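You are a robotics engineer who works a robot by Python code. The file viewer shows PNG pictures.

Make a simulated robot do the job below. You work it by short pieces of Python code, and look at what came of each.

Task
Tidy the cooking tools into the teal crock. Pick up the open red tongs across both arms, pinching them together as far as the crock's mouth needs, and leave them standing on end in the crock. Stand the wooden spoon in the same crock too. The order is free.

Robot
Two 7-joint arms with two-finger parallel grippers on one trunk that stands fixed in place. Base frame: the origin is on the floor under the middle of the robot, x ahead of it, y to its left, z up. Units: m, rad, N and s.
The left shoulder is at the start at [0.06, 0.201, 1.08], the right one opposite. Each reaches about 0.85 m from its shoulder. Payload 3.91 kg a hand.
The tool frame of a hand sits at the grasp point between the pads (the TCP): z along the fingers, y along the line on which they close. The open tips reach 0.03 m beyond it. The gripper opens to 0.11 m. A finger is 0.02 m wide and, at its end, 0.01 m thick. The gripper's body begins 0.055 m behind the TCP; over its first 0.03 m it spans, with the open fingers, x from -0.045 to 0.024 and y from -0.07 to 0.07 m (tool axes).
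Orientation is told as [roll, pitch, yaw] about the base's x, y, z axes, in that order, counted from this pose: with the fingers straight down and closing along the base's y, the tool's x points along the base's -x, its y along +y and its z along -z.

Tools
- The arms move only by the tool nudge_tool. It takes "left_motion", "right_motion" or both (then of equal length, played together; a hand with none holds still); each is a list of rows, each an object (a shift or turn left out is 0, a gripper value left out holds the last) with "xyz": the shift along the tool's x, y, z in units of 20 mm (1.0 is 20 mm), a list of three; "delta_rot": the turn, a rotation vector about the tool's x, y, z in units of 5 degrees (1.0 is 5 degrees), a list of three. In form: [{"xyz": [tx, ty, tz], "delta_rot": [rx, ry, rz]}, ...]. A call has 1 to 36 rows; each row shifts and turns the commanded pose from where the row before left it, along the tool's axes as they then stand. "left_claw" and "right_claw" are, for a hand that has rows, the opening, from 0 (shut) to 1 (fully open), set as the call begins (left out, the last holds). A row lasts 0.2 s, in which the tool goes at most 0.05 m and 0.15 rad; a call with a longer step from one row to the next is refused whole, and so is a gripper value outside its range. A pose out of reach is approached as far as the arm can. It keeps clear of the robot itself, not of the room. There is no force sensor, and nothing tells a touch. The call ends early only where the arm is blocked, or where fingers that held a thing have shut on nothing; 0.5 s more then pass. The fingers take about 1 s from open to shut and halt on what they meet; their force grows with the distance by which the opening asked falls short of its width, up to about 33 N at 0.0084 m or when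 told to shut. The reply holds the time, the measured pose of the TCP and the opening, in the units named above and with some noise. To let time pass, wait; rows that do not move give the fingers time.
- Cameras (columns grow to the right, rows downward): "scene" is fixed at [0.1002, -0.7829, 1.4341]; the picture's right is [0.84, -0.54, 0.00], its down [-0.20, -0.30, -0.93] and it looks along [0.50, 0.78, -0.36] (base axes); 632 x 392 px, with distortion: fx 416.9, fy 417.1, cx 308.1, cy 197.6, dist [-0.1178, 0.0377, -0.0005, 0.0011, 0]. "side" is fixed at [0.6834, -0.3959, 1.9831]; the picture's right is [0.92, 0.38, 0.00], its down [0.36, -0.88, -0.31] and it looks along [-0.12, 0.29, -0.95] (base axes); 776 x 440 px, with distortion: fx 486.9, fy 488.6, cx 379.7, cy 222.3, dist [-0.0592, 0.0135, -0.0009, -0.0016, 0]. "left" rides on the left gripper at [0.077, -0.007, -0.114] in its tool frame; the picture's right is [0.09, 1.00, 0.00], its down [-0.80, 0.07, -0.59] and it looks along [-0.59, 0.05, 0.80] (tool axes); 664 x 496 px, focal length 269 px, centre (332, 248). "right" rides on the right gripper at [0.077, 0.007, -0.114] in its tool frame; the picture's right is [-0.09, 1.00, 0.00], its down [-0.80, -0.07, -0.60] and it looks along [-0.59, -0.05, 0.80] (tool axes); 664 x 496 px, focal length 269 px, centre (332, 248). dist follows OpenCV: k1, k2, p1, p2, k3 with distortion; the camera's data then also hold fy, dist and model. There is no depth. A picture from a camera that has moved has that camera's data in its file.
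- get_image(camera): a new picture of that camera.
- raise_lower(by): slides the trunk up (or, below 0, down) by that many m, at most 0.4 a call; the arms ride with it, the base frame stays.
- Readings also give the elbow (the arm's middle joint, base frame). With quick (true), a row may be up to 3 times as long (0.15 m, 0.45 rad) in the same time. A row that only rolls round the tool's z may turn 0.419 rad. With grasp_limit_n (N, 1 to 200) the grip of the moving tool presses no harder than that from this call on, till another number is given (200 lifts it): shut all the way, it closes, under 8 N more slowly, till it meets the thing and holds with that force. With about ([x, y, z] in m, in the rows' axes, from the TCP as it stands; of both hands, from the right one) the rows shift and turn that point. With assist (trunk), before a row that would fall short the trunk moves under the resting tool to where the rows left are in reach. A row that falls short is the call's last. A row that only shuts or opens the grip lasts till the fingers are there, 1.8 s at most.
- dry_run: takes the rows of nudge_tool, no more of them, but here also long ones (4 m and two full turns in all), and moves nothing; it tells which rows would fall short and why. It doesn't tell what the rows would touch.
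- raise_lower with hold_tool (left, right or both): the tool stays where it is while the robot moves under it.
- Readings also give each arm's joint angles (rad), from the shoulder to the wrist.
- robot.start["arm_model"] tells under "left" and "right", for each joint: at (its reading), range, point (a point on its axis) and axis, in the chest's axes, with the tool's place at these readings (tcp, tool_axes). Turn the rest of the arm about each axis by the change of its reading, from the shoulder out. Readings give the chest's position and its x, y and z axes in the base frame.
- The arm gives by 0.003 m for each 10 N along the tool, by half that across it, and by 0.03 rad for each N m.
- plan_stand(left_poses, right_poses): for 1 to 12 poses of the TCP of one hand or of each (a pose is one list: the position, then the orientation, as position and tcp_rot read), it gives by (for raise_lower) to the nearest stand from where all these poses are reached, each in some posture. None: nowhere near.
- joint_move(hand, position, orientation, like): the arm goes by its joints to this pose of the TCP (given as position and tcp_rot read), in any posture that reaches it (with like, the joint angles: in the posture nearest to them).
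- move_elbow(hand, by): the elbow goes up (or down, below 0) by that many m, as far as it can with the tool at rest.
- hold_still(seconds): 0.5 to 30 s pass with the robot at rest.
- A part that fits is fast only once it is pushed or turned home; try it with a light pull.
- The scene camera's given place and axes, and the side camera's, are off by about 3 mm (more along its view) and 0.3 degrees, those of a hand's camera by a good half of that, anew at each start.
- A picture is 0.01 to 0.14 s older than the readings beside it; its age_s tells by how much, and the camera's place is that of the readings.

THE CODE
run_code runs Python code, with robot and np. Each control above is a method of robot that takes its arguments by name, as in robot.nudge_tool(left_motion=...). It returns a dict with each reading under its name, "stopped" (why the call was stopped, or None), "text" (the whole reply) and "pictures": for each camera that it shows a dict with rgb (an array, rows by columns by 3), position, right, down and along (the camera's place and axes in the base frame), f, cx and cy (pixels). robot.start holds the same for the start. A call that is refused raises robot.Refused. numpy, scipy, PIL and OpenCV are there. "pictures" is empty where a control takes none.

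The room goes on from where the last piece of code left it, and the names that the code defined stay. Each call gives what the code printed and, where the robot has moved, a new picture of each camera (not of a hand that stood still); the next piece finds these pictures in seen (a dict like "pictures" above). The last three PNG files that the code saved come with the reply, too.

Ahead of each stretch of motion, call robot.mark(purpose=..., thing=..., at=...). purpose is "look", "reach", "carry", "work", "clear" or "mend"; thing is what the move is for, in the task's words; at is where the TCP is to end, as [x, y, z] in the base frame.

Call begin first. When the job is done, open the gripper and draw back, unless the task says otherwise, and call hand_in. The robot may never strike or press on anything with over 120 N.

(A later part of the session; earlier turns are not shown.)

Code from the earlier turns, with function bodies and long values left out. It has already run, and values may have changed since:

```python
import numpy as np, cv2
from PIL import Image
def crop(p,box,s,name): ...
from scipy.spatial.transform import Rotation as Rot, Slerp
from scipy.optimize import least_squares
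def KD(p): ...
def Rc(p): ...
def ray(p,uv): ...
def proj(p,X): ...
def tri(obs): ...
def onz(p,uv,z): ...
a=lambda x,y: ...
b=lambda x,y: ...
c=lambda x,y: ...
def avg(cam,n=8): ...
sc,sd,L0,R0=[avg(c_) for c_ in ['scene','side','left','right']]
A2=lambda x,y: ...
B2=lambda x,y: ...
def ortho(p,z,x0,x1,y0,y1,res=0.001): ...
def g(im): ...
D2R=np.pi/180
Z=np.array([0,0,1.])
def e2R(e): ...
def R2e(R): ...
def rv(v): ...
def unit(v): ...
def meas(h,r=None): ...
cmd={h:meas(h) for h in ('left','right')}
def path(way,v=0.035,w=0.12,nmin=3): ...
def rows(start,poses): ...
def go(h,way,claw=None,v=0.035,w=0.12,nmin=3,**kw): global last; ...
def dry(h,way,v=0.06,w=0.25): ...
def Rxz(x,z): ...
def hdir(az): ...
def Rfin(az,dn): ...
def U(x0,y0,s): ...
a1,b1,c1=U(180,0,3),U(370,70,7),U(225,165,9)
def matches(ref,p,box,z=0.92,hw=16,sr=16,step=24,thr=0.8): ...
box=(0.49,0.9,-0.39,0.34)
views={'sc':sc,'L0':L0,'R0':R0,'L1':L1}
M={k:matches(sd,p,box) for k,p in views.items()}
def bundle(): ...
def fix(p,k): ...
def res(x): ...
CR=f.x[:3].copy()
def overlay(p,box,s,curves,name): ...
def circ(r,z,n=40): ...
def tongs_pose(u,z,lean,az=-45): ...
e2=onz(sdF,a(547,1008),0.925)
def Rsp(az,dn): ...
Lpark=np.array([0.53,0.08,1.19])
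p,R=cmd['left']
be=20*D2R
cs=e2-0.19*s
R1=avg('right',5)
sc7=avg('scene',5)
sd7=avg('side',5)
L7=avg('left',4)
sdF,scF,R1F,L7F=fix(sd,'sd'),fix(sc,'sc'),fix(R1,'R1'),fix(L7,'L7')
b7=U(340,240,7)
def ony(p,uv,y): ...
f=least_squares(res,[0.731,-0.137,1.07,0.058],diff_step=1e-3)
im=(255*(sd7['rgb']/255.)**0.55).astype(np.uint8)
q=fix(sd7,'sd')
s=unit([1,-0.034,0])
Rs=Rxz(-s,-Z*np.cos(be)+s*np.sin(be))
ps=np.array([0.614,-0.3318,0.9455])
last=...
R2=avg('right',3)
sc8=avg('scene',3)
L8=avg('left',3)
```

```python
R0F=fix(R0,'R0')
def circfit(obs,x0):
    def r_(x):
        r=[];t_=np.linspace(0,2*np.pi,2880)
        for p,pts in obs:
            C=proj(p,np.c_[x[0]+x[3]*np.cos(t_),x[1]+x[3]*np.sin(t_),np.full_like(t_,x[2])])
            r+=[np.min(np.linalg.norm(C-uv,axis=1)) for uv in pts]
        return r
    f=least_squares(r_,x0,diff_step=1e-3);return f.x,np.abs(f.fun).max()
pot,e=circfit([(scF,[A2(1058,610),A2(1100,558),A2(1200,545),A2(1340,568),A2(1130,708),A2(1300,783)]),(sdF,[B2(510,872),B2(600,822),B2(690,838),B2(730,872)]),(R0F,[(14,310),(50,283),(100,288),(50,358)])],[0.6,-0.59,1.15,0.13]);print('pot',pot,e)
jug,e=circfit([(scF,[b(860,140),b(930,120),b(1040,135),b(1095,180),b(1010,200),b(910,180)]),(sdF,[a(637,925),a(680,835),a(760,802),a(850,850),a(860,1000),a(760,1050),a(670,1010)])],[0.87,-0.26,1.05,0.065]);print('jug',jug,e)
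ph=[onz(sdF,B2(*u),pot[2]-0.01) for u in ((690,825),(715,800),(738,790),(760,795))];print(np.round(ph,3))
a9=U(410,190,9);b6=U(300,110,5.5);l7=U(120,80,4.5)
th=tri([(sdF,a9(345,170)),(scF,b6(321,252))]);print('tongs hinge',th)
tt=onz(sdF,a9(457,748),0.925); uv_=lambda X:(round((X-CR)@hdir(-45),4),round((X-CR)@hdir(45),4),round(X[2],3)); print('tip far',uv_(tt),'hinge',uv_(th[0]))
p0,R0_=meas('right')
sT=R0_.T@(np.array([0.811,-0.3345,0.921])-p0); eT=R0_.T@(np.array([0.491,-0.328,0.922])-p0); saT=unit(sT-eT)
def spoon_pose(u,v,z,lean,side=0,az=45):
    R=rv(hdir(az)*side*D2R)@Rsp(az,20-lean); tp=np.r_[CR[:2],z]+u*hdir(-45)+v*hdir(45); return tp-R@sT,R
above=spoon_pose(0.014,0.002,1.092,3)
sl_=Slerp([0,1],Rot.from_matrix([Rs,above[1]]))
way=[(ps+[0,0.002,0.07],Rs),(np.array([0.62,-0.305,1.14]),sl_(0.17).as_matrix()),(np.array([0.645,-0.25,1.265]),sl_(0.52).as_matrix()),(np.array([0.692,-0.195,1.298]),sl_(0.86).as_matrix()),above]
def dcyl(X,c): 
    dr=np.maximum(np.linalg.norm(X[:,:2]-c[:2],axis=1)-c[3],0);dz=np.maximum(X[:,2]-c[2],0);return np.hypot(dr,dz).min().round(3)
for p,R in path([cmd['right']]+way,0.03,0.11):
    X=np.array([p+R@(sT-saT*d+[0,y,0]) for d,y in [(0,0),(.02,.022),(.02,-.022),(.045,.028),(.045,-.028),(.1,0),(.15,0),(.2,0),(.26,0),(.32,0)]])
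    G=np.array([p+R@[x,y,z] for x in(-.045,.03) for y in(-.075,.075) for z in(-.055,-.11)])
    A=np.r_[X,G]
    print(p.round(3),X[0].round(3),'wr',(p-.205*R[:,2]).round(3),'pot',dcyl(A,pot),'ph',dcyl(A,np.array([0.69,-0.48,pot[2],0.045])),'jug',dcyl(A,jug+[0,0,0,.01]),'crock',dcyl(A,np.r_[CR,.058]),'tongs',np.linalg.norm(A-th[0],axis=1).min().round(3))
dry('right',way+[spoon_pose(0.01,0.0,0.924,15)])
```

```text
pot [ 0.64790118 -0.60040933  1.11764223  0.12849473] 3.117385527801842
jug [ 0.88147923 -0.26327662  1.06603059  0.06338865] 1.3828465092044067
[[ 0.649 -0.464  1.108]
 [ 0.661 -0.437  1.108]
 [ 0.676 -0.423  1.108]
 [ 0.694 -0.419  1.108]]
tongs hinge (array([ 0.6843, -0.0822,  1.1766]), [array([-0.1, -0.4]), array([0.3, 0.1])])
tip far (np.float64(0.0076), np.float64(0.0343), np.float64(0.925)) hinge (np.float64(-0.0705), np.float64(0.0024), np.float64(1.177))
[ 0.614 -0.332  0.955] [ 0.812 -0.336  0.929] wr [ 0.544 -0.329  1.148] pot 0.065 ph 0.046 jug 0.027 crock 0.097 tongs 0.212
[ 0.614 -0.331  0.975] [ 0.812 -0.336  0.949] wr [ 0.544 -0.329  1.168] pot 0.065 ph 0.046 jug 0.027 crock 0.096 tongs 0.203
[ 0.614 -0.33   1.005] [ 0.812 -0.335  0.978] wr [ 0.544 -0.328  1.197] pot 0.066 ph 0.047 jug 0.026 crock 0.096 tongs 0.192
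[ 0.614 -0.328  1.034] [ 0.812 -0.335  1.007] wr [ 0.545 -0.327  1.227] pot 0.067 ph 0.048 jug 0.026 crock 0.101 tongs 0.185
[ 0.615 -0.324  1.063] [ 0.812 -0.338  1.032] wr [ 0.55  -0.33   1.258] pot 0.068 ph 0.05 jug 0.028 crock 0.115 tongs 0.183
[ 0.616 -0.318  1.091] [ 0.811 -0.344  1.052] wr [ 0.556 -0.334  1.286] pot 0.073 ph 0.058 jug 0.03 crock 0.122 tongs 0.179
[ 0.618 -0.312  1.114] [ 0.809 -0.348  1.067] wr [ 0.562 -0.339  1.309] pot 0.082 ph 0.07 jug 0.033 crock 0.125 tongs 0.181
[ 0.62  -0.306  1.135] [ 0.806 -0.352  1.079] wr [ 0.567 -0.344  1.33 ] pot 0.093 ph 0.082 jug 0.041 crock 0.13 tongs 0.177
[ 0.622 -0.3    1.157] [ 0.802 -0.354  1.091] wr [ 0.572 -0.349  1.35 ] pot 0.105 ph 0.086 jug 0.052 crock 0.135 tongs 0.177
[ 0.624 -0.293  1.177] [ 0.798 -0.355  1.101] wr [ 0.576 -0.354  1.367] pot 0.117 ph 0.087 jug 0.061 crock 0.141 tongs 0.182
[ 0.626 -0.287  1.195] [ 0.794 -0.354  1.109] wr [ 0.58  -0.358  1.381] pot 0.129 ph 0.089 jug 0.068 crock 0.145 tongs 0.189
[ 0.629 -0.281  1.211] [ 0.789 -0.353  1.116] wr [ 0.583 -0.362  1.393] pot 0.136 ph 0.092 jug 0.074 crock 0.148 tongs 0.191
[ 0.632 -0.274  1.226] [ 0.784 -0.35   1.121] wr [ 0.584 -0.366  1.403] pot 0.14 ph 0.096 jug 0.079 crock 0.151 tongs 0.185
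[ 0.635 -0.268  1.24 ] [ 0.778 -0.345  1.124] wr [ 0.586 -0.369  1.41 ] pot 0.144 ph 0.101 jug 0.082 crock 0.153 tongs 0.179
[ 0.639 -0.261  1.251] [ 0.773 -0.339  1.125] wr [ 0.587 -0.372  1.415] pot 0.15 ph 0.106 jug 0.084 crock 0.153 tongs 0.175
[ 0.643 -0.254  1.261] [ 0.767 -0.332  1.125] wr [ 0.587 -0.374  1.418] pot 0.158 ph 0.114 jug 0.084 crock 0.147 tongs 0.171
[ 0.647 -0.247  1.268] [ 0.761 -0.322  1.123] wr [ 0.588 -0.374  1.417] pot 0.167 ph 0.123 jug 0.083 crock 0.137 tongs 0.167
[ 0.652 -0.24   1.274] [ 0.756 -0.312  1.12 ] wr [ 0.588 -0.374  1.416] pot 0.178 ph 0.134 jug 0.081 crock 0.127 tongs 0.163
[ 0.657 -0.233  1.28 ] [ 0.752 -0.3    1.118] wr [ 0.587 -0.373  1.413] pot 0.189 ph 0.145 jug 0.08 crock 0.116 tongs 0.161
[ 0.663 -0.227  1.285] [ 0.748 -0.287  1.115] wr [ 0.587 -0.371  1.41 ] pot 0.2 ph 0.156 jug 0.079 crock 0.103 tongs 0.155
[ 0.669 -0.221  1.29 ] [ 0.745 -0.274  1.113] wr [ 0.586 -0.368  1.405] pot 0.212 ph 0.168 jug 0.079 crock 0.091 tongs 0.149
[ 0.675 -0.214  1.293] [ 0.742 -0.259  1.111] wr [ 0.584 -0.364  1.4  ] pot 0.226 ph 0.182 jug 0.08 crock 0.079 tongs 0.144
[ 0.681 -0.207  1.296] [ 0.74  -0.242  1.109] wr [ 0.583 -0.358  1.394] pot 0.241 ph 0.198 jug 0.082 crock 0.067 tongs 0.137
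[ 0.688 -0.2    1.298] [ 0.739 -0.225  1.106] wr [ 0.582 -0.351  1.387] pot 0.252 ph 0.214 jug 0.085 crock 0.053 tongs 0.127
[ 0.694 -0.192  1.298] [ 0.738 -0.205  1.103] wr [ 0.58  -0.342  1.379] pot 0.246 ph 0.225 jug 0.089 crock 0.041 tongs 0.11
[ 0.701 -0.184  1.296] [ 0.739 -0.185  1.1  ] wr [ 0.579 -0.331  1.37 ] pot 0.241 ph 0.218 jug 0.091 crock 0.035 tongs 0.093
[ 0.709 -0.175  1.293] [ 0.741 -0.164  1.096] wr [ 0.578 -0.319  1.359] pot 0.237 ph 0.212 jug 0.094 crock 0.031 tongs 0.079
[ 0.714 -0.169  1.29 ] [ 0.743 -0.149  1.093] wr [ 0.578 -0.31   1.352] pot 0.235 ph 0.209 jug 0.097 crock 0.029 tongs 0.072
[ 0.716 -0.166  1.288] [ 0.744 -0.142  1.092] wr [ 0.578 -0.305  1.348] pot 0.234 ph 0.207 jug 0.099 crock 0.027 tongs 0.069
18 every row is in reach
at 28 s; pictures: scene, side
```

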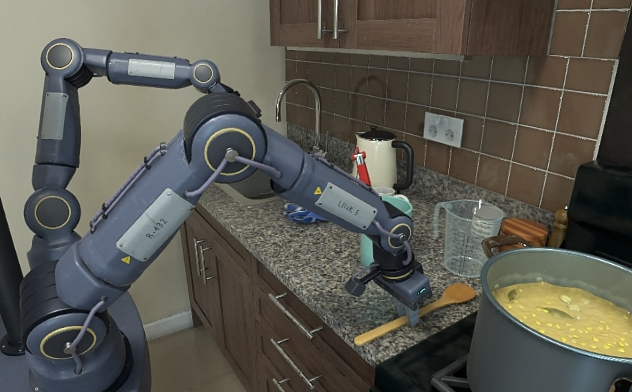

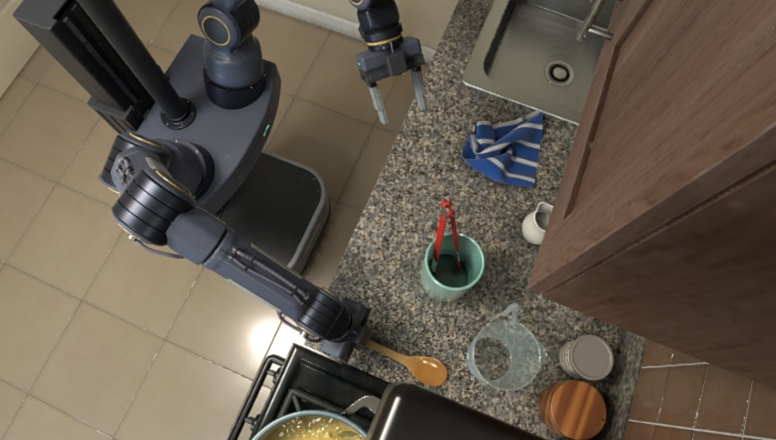

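```python
way=[(ps+[-0.004,0.002,0.07],Rs),(np.array([0.603,-0.305,1.14]),sl_(0.17).as_matrix()),(np.array([0.618,-0.247,1.26]),sl_(0.52).as_matrix()),(np.array([0.682,-0.195,1.298]),sl_(0.86).as_matrix()),above]
fin=spoon_pose(0.01,0.0,0.924,15)
robot.mark(purpose='carry',thing='wooden spoon',at=fin[0].round(3).tolist())
go('right',way,v=0.03,w=0.11)
sc9=avg('scene',4); sd9=avg('side',4); L9=avg('left',4)
p0,R0_=meas('right'); line=np.array([p0+R0_@(sT-saT*d) for d in (0,0.05,0.1,0.15,0.2,0.26,0.32)]);print(line[0],line[-1])
overlay(fix(sd9,'sd'),(390,160,520,320),6,[line,circ(.053,CR[2])],'a.png')
overlay(fix(sc9,'sc'),(320,30,480,285),4.5,[line,circ(.053,CR[2])],'b.png')
overlay(fix(L9,'L7'),(250,150,400,300),6,[line,circ(.053,CR[2])],'c.png')
```

```text
29 rows; stopped None err [-0.0011  0.0001  0.0006] [-0.003 -0.     0.001]
clock: 34.3
left_position: [0.5284, 0.0801, 1.1928]
left_tcp_rot: [0.008, -0.734, -0.789]
left_width: 0.0679
left_joint angles: [0.042, 0.276, 0.431, 1.593, -0.138, 0.759, -0.464]
left_elbow: [0.1513, 0.3172, 1.3825]
right_position: [0.7152, -0.1663, 1.2889]
right_tcp_rot: [0.008, 1.272, -2.348]
right_width: 0.0186
right_joint angles: [-0.042, 0.642, -0.11, 0.869, 0.866, 0.902, 1.873]
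right_elbow: [0.2594, -0.2873, 1.3374]
right joints allow a turn about the tool's z of: [1.222, -5.411]
trunk travel left (down, up): [-0.524, 0.066]
chest position: [0.0028, 0.0004, 1.0803]
chest axes: [[1.0, 0.0, -0.0022], [0.0, 1.0, 0.0001], [0.0022, -0.0001, 1.0]]
[ 0.74269447 -0.14273921  1.09248576] [ 0.72828865 -0.15291026  1.41199949]
at 34 s; pictures: scene, right, side, a.png, b.png, c.png
```

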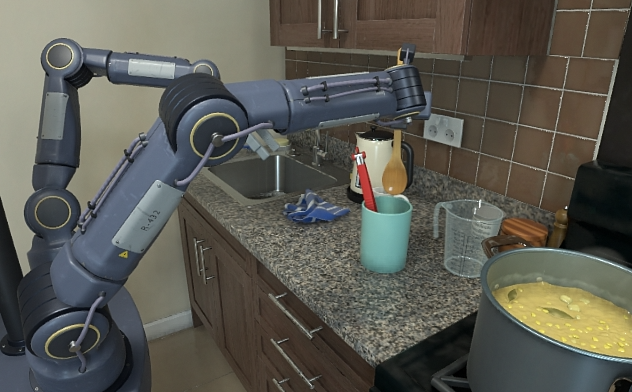

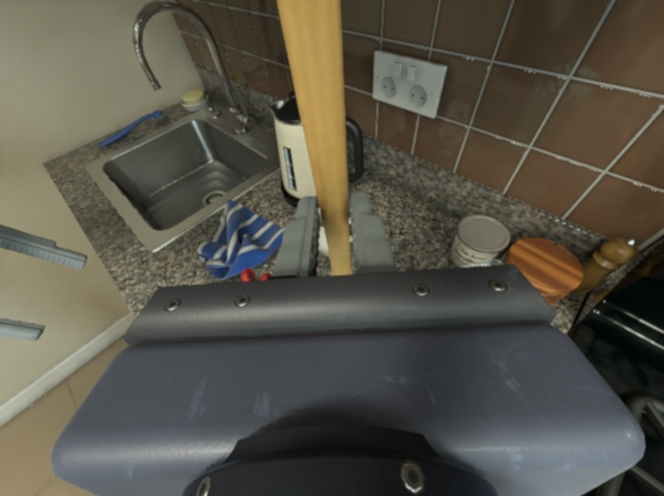

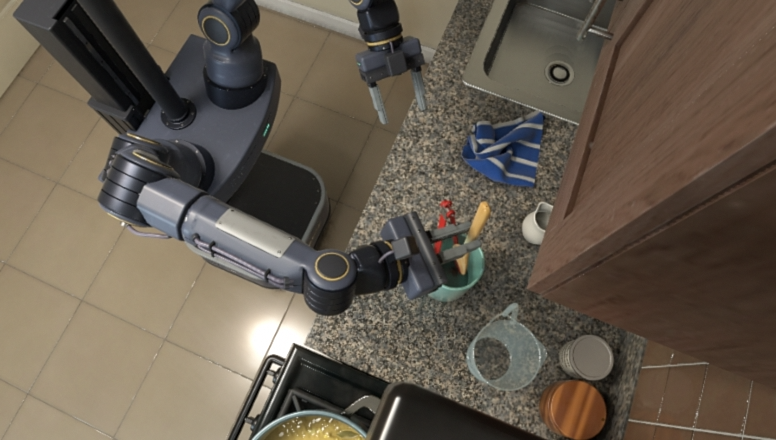

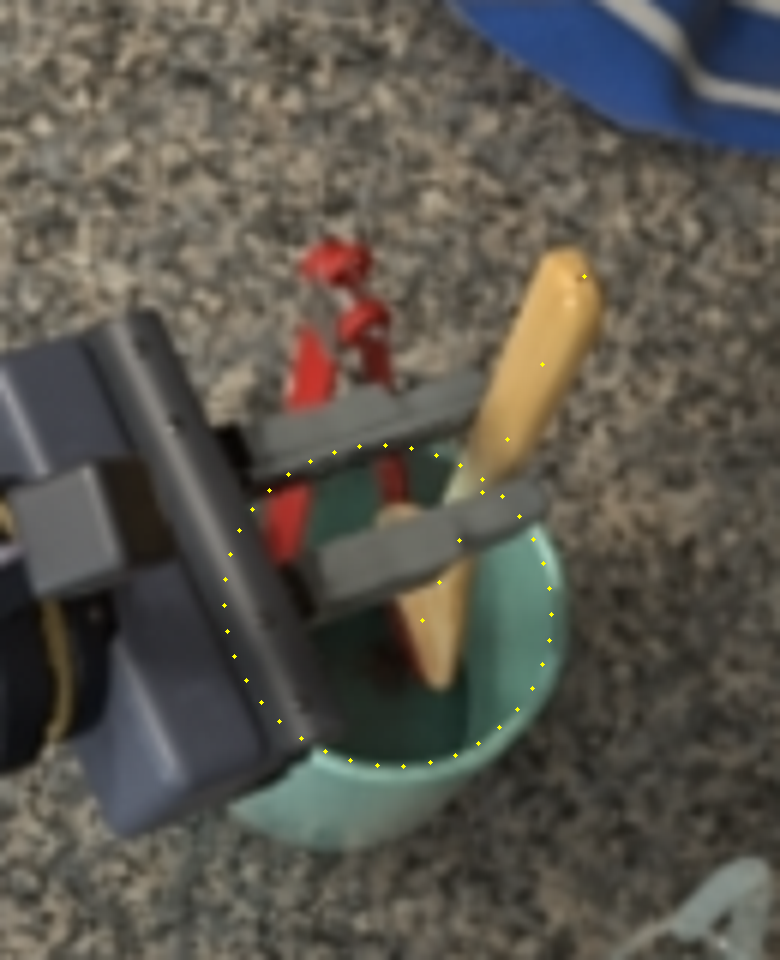

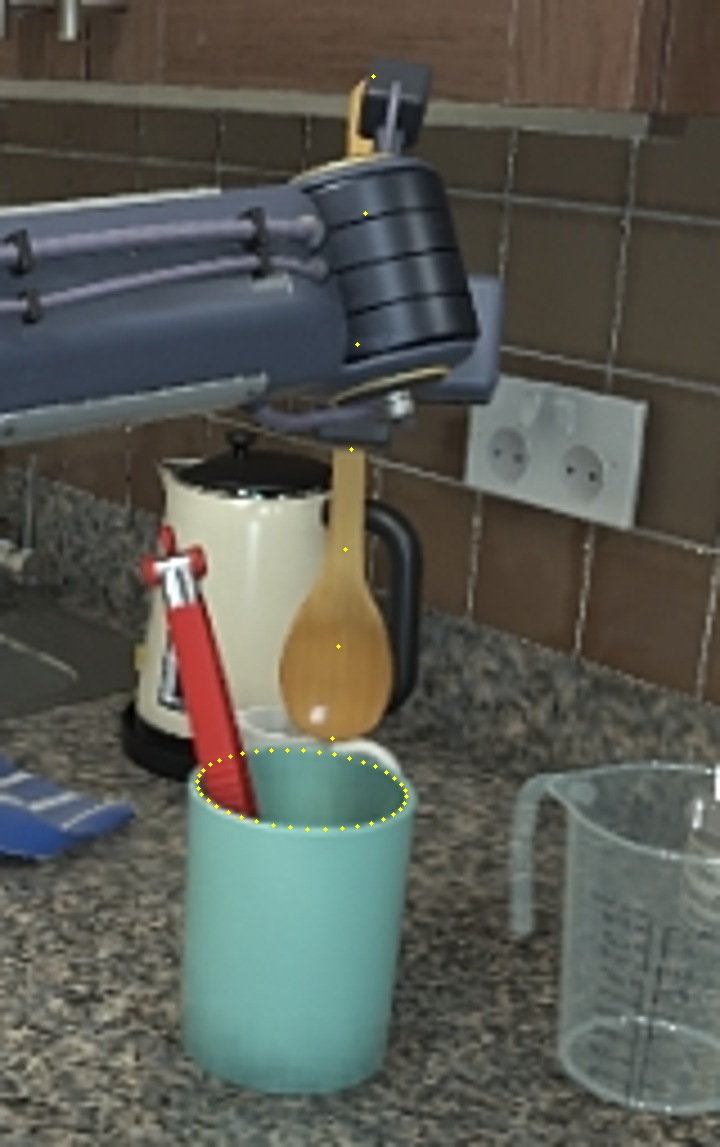

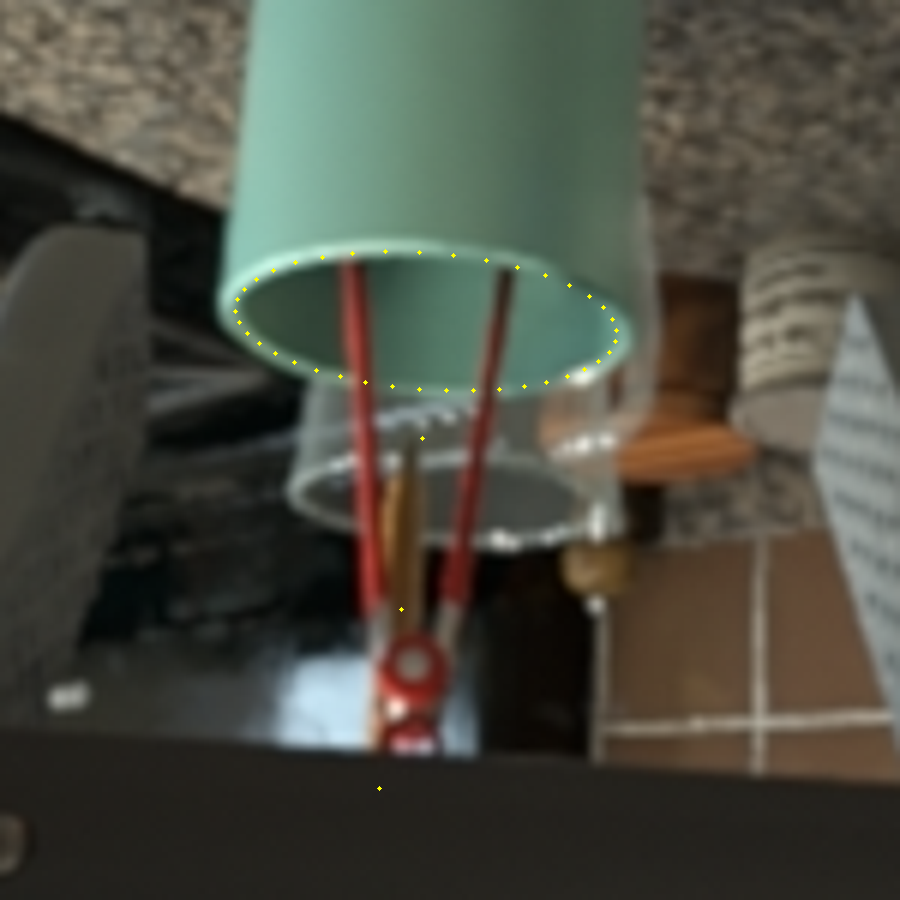

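```python
fin=spoon_pose(0.013,0.003,0.9225,16.5)
robot.mark(purpose='carry',thing='wooden spoon',at=fin[0].round(3).tolist())
go('right',[spoon_pose(0.013,0.003,0.965,13),fin],v=0.02,w=0.06)
sc9=avg('scene',4); sd9=avg('side',4); L9=avg('left',4)
p0,R0_=meas('right'); line=np.array([p0+R0_@(sT-saT*d) for d in (0,0.05,0.1,0.15,0.2,0.26,0.32)]);print(line[0],line[-1])
overlay(fix(sd9,'sd'),(380,180,510,320),6,[line,circ(.053,CR[2])],'a.png')
overlay(fix(sc9,'sc'),(320,100,480,285),4.5,[line,circ(.053,CR[2])],'b.png')
overlay(fix(L9,'L7'),(250,150,400,300),6,[line,circ(.053,CR[2])],'c.png')
```

```text
12 rows; stopped None err [-0.0016  0.0003  0.0016] [ 0.001 -0.003  0.003]
clock: 37.3
left_position: [0.5284, 0.0798, 1.1928]
left_tcp_rot: [0.008, -0.734, -0.789]
left_width: 0.0679
left_joint angles: [0.044, 0.276, 0.429, 1.595, -0.138, 0.757, -0.464]
left_elbow: [0.1521, 0.3166, 1.3854]
right_position: [0.683, -0.1964, 1.1065]
right_tcp_rot: [0.021, 1.513, -2.332]
right_width: 0.0186
right_joint angles: [0.374, 0.744, 0.208, 1.396, 1.503, 0.827, 0.831]
right_elbow: [0.2737, -0.3654, 1.2824]
right joints allow a turn about the tool's z of: [2.094, -3.84]
trunk travel left (down, up): [-0.524, 0.066]
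chest position: [0.0028, 0.0001, 1.0805]
chest axes: [[1.0, 0.0, -0.0022], [0.0, 1.0, 0.0003], [0.0022, -0.0003, 1.0]]
[ 0.74256715 -0.14007858  0.9243757 ] [ 0.67506189 -0.20429996  1.23051072]
at 37 s; pictures: scene, right, side, a.png, b.png, c.png
```

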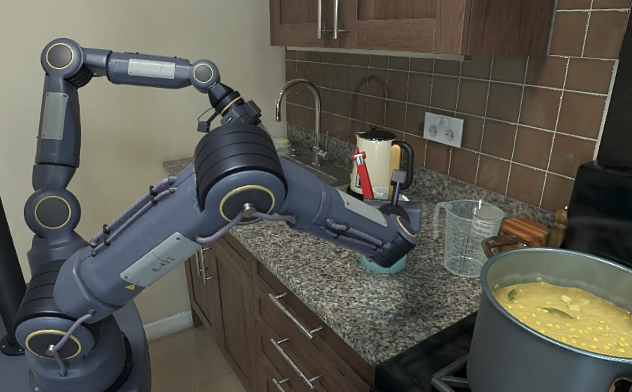

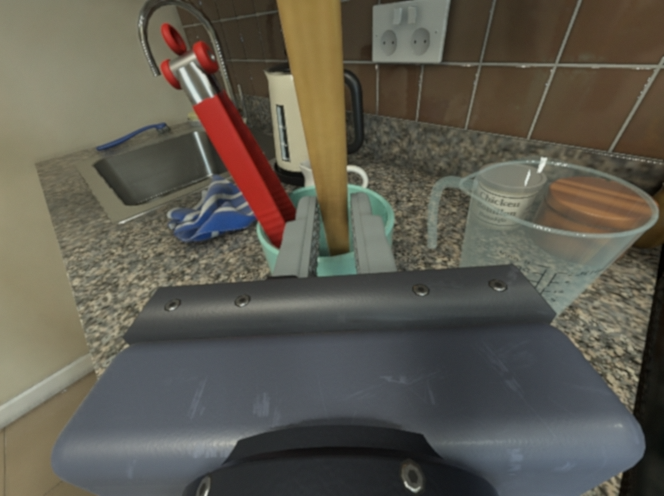

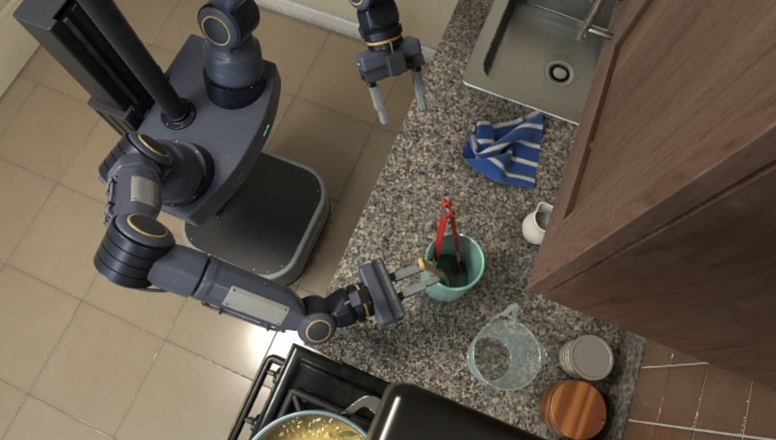

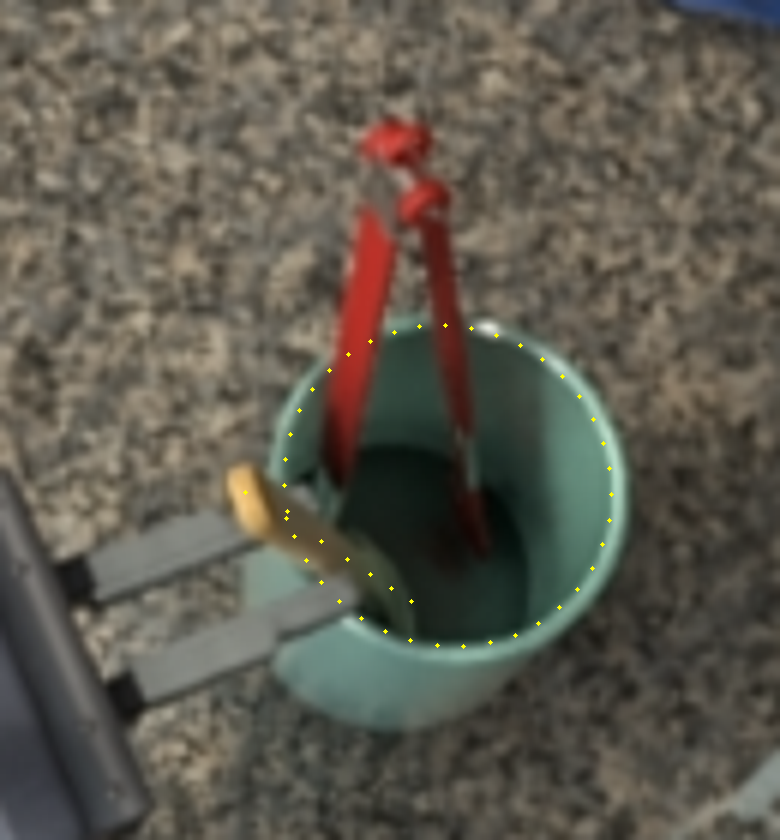

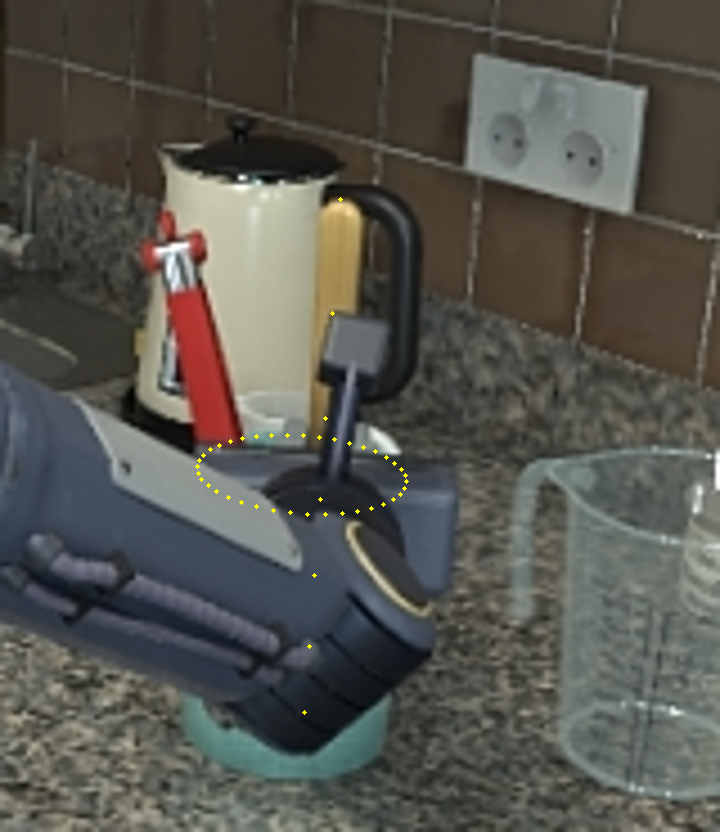

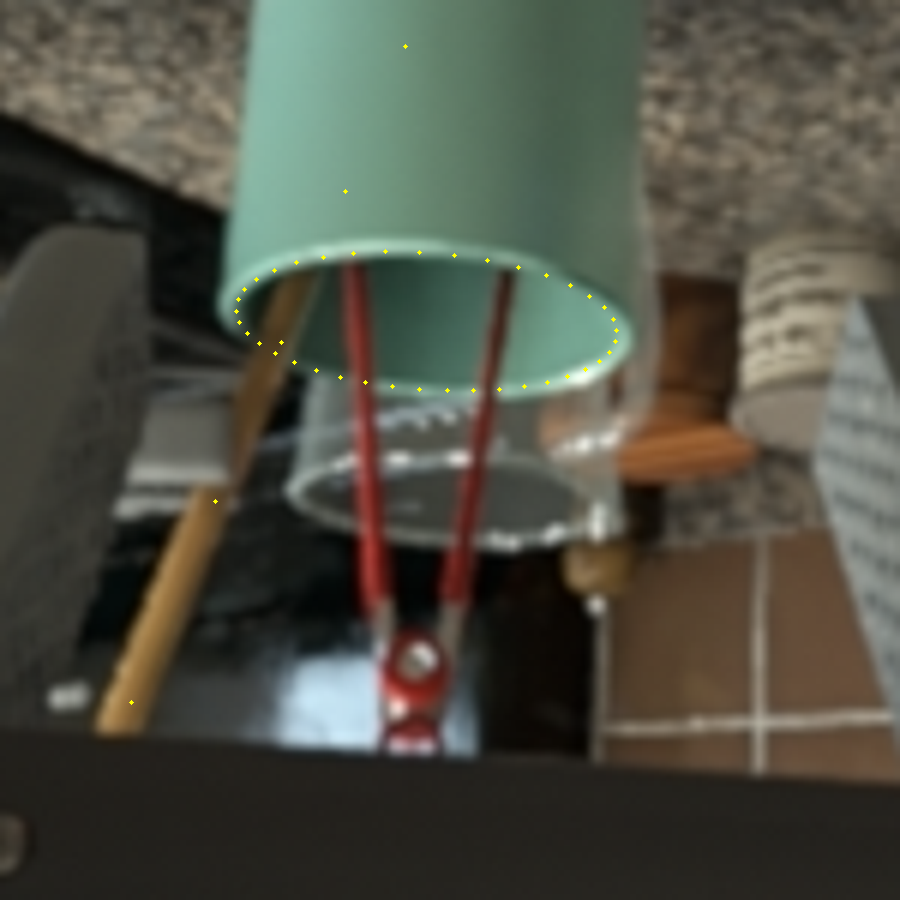

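```python
Rpark=np.array([0.56,-0.27,1.15])
robot.mark(purpose='clear',thing='wooden spoon',at=Rpark.tolist())
last=robot.nudge_tool(right_motion=[{}],right_claw=0.6); print(last['text'])
sd9=avg('side',4)
overlay(fix(sd9,'sd'),(380,180,510,320),6,[circ(.053,CR[2])],'a.png')
p,R=cmd['right']; wayb=[(p-0.06*R[:,2]+[0,0,0.004],R),(Rpark,Rsp(38,12))]
dry('right',wayb)
```

```text
clock: 38.2
left_position: [0.5284, 0.0798, 1.1927]
left_tcp_rot: [0.008, -0.734, -0.789]
left_width: 0.0679
left_joint angles: [0.044, 0.276, 0.429, 1.593, -0.138, 0.757, -0.464]
left_elbow: [0.1521, 0.3166, 1.3854]
right_position: [0.6831, -0.1974, 1.1067]
right_tcp_rot: [-0.018, 1.512, -2.373]
right_width: 0.0654
right_joint angles: [0.372, 0.747, 0.206, 1.393, 1.501, 0.827, 0.834]
right_elbow: [0.2715, -0.3653, 1.2841]
right joints allow a turn about the tool's z of: [2.094, -3.84]
trunk travel left (down, up): [-0.524, 0.066]
chest position: [0.0027, 0.0001, 1.0805]
chest axes: [[1.0, 0.0, -0.0021], [0.0, 1.0, 0.0003], [0.0021, -0.0003, 1.0]]
5 every row is in reach
at 38 s; pictures: scene, right, side, a.png
```

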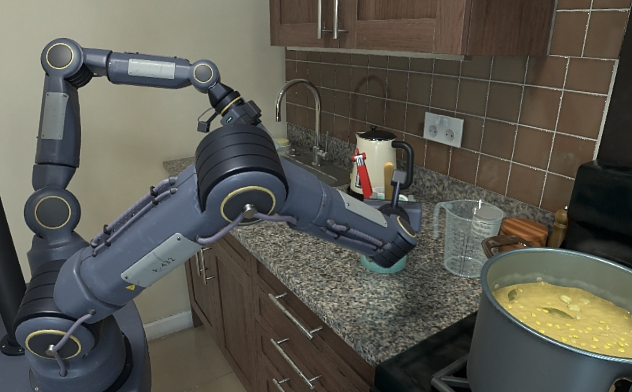

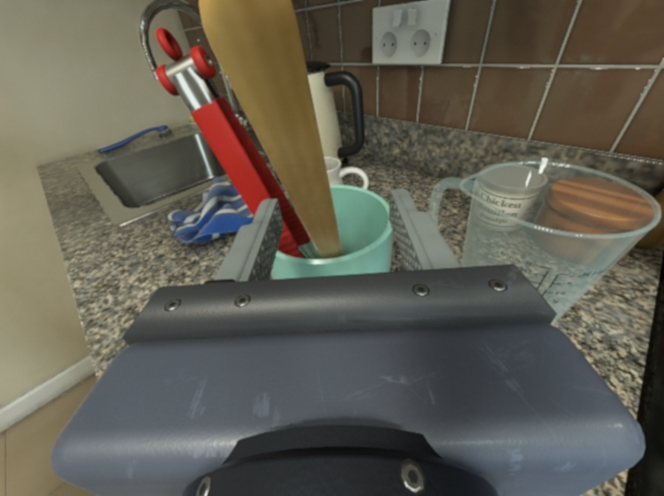

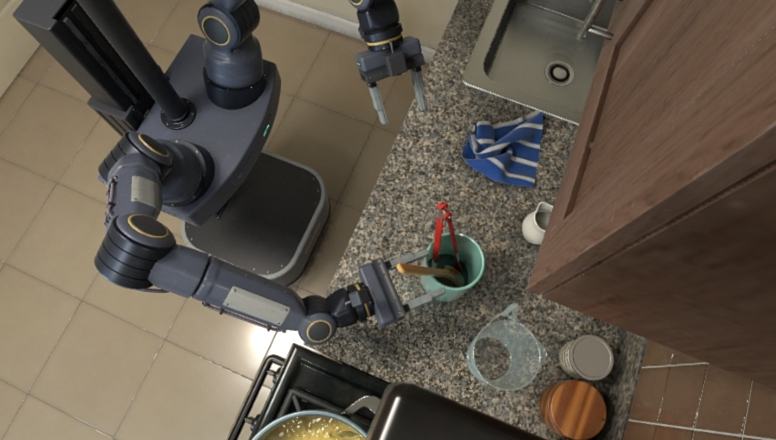

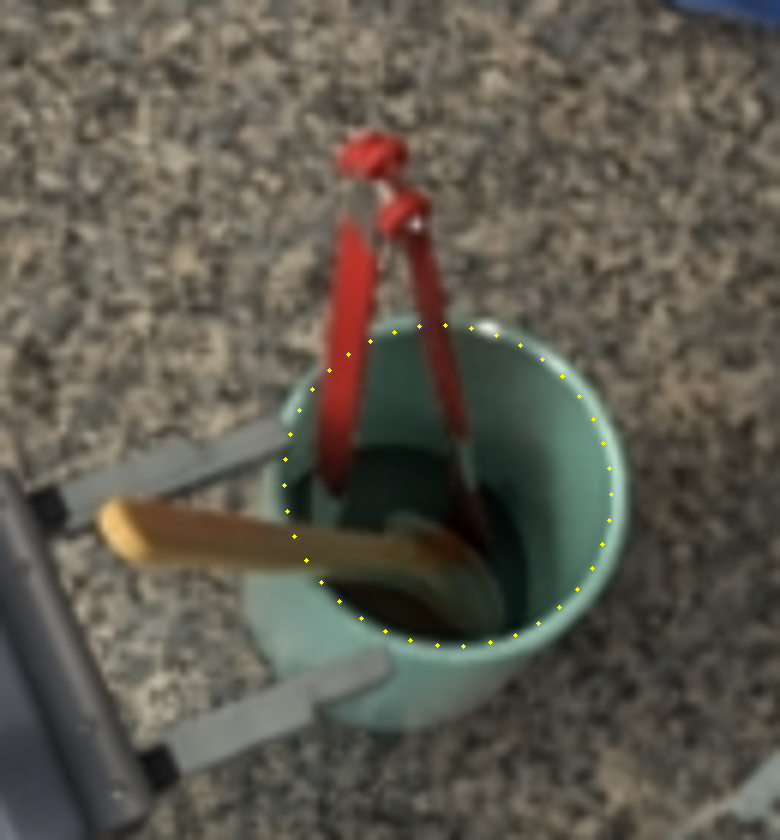

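```python
wayb=[(p-0.075*R[:,2]+[0,0,0.002],R),(Rpark,Rsp(38,12))]
go('right',wayb,v=0.03)
sc9=avg('scene',5); sd9=avg('side',5); L9=avg('left',4); R9=avg('right',4)
q=fix(sd9,'sd'); q['rgb']=(255*(sd9['rgb']/255.)**0.65).astype(np.uint8)
overlay(q,(380,180,510,320),6,[circ(.053,CR[2])],'a.png')
overlay(fix(sc9,'sc'),(320,100,480,285),4.5,[circ(.053,CR[2])],'b.png')
overlay(fix(L9,'L7'),(250,150,400,300),6,[circ(.053,CR[2])],'c.png')
```

```text
8 rows; stopped None err [-0.0002  0.     -0.0008] [-0.003 -0.001 -0.001]
clock: 40.3
left_position: [0.5285, 0.0797, 1.1927]
left_tcp_rot: [0.008, -0.734, -0.789]
left_width: 0.0679
left_joint angles: [0.042, 0.278, 0.429, 1.592, -0.138, 0.759, -0.464]
left_elbow: [0.1531, 0.3176, 1.3832]
right_position: [0.5598, -0.27, 1.1492]
right_tcp_rot: [0.015, 1.36, -2.465]
right_width: 0.0654
right_joint angles: [0.504, 0.29, 0.134, 1.796, 1.419, 0.824, 0.937]
right_elbow: [0.1425, -0.3555, 1.3685]
right joints allow a turn about the tool's z of: [1.92, -3.84]
trunk travel left (down, up): [-0.524, 0.066]
chest position: [0.0022, 0.0001, 1.0805]
chest axes: [[1.0, 0.0, -0.0017], [0.0, 1.0, 0.0004], [0.0017, -0.0004, 1.0]]
at 40 s; pictures: scene, right, side, a.png, b.png, c.png
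```

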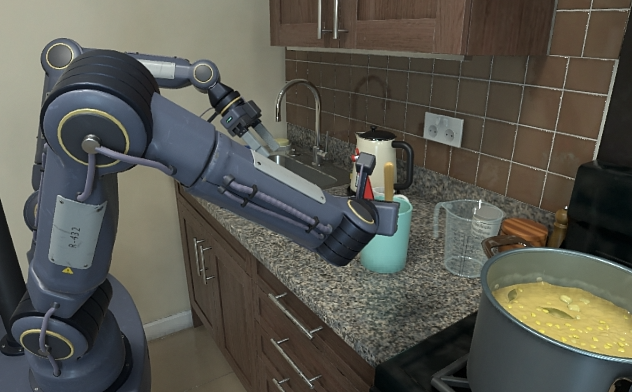

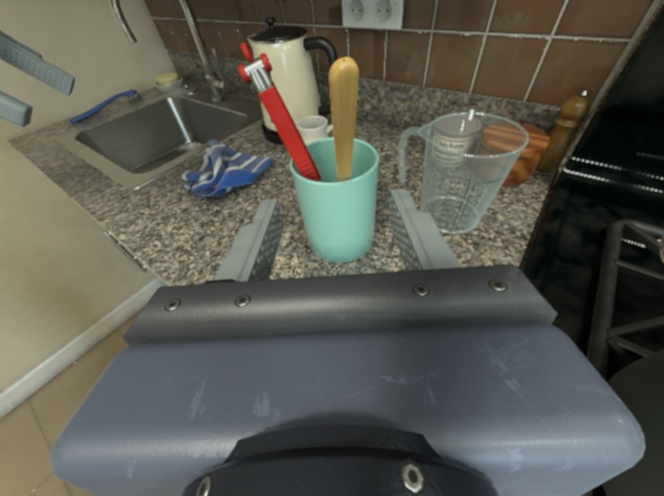

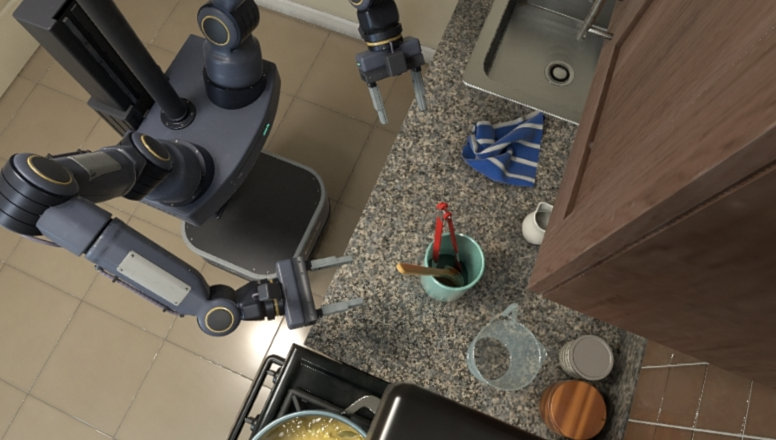

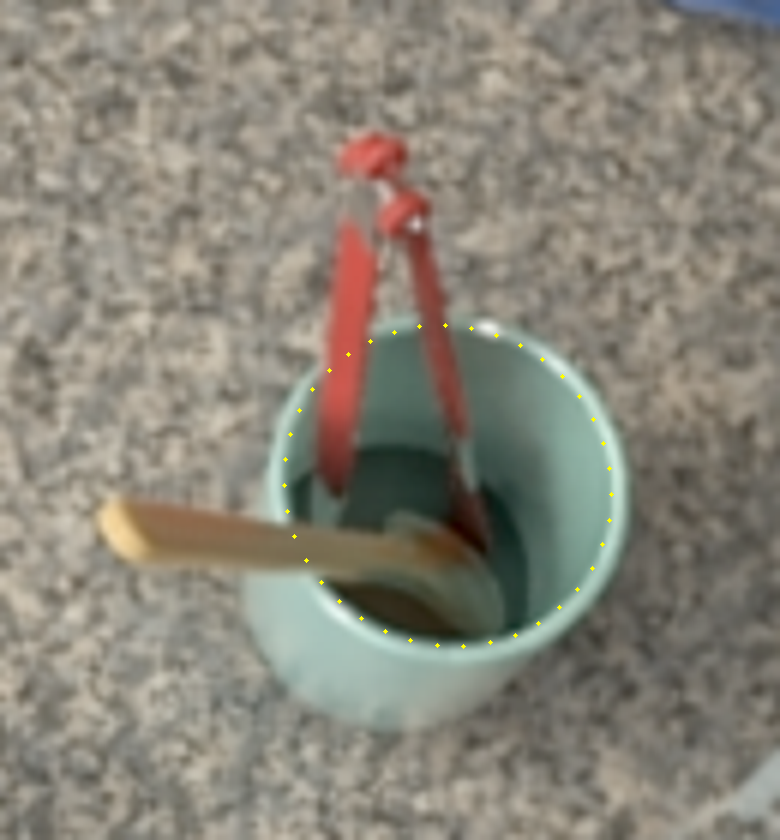

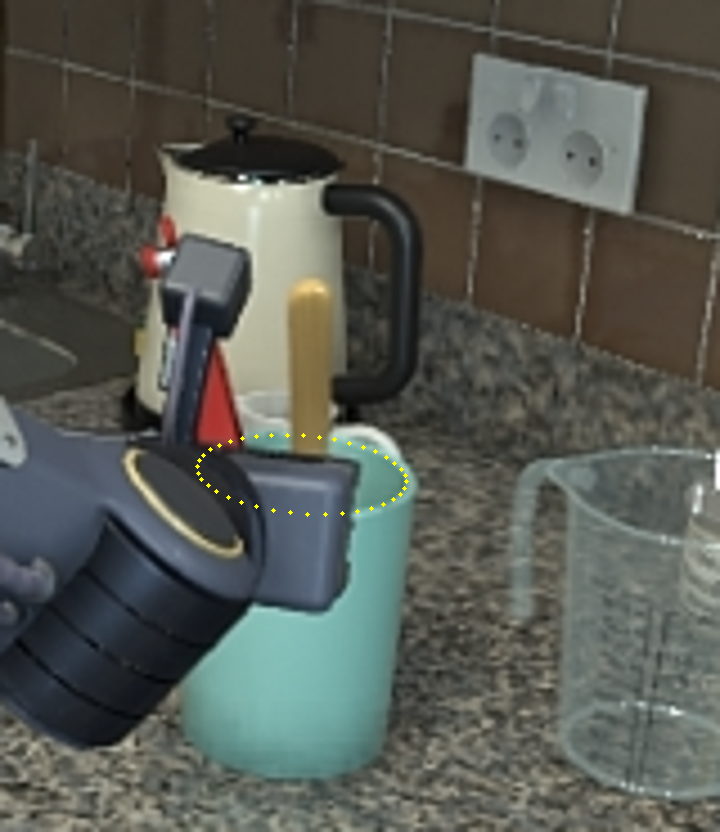

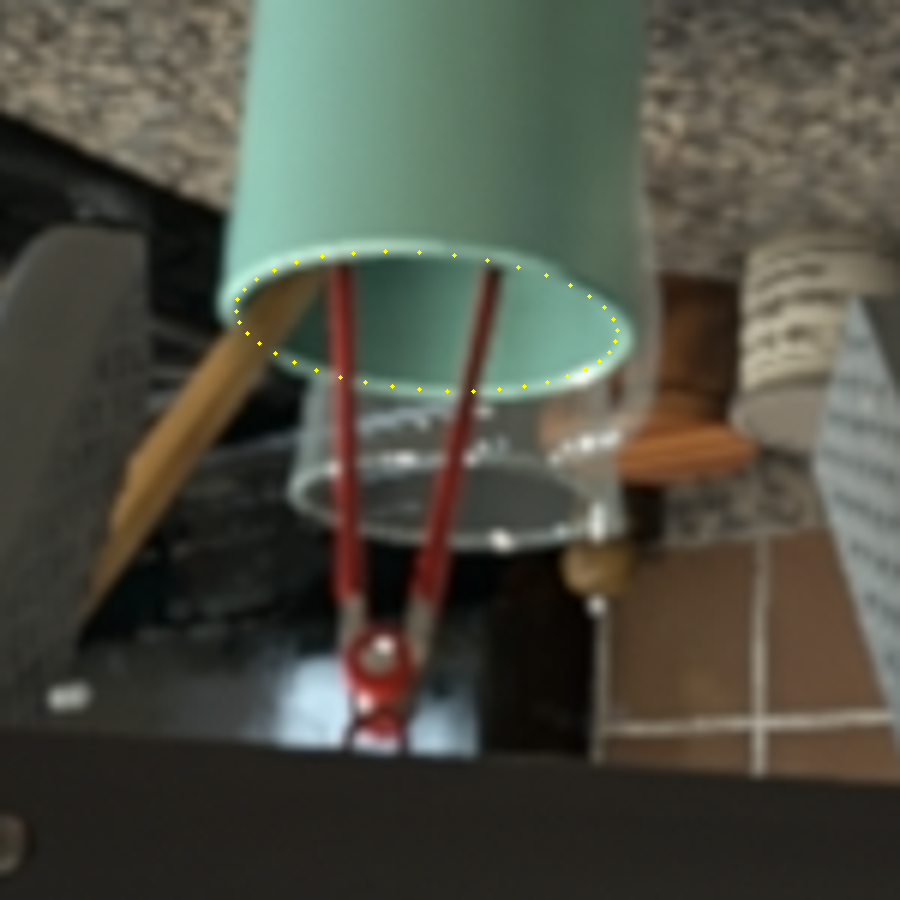

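```python
aa,bb=U(380,180,6),U(320,100,4.5)
E=tri([(sdF,aa(118,527)),(scF,bb(311,282)),(R9,(345,59))]);H=tri([(sdF,aa(388,185)),(R9,(254,66))])
print(E,H)
print('spoon lean from height',np.degrees(np.arccos((E[0][2]-0.924)/0.32)))
r=np.linalg.norm(E[0][:2]-CR[:2]); ang=np.arctan2(r-0.047,E[0][2]-CR[2]); print('from rim',np.degrees(ang),'tip z',E[0][2]-0.32*np.cos(ang))
print('tongs lean',np.degrees(np.arccos((H[0][2]-0.924)/0.264)))
p,R=meas('right'); print('finger to spoon',min(np.linalg.norm(p+R@[0,y,0.03]-E[0]) for y in(-.035,.035)))
Image.fromarray(np.vstack([sd['rgb'],sd9['rgb']])).save('a.png')
```

```text
(array([ 0.6463, -0.2197,  1.2013]), [array([0.1, 0.4]), array([0.1, 0.2]), array([-1.7, -0.7])]) (array([ 0.6802, -0.089 ,  1.177 ]), [array([0.1, 0.1]), array([-0.3, -0. ])])
spoon lean from height 29.938395933120074
from rim 28.68105234590263 tip z 0.9205624239533765
tongs lean 16.59784213586657
finger to spoon 0.09344686895149806
at 40 s; pictures: a.png
```

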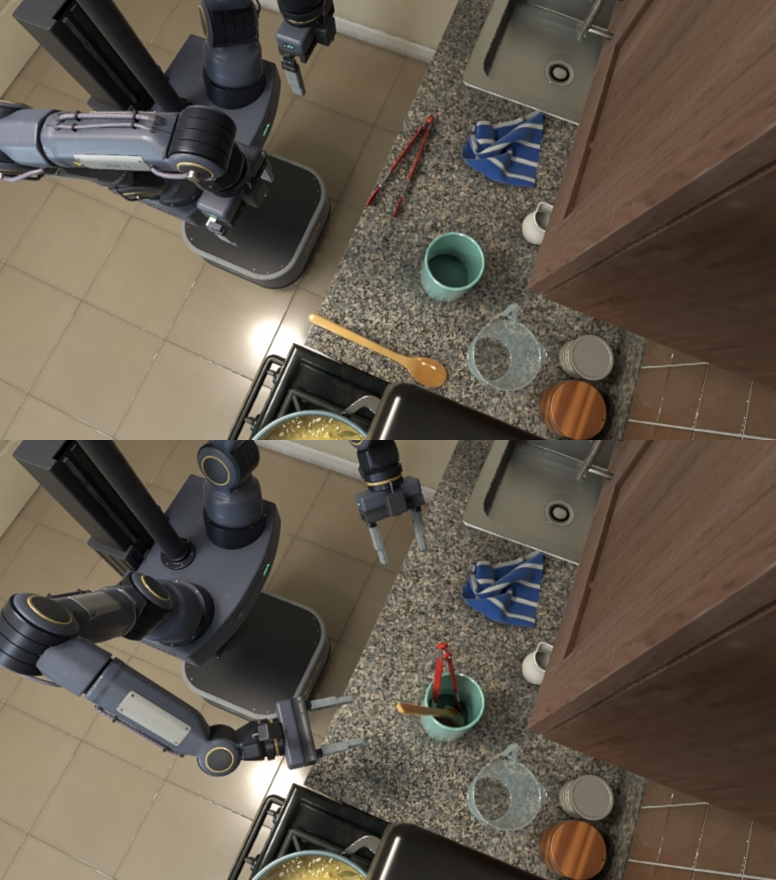

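Request:
hand_in()

```text
Handed in.
```

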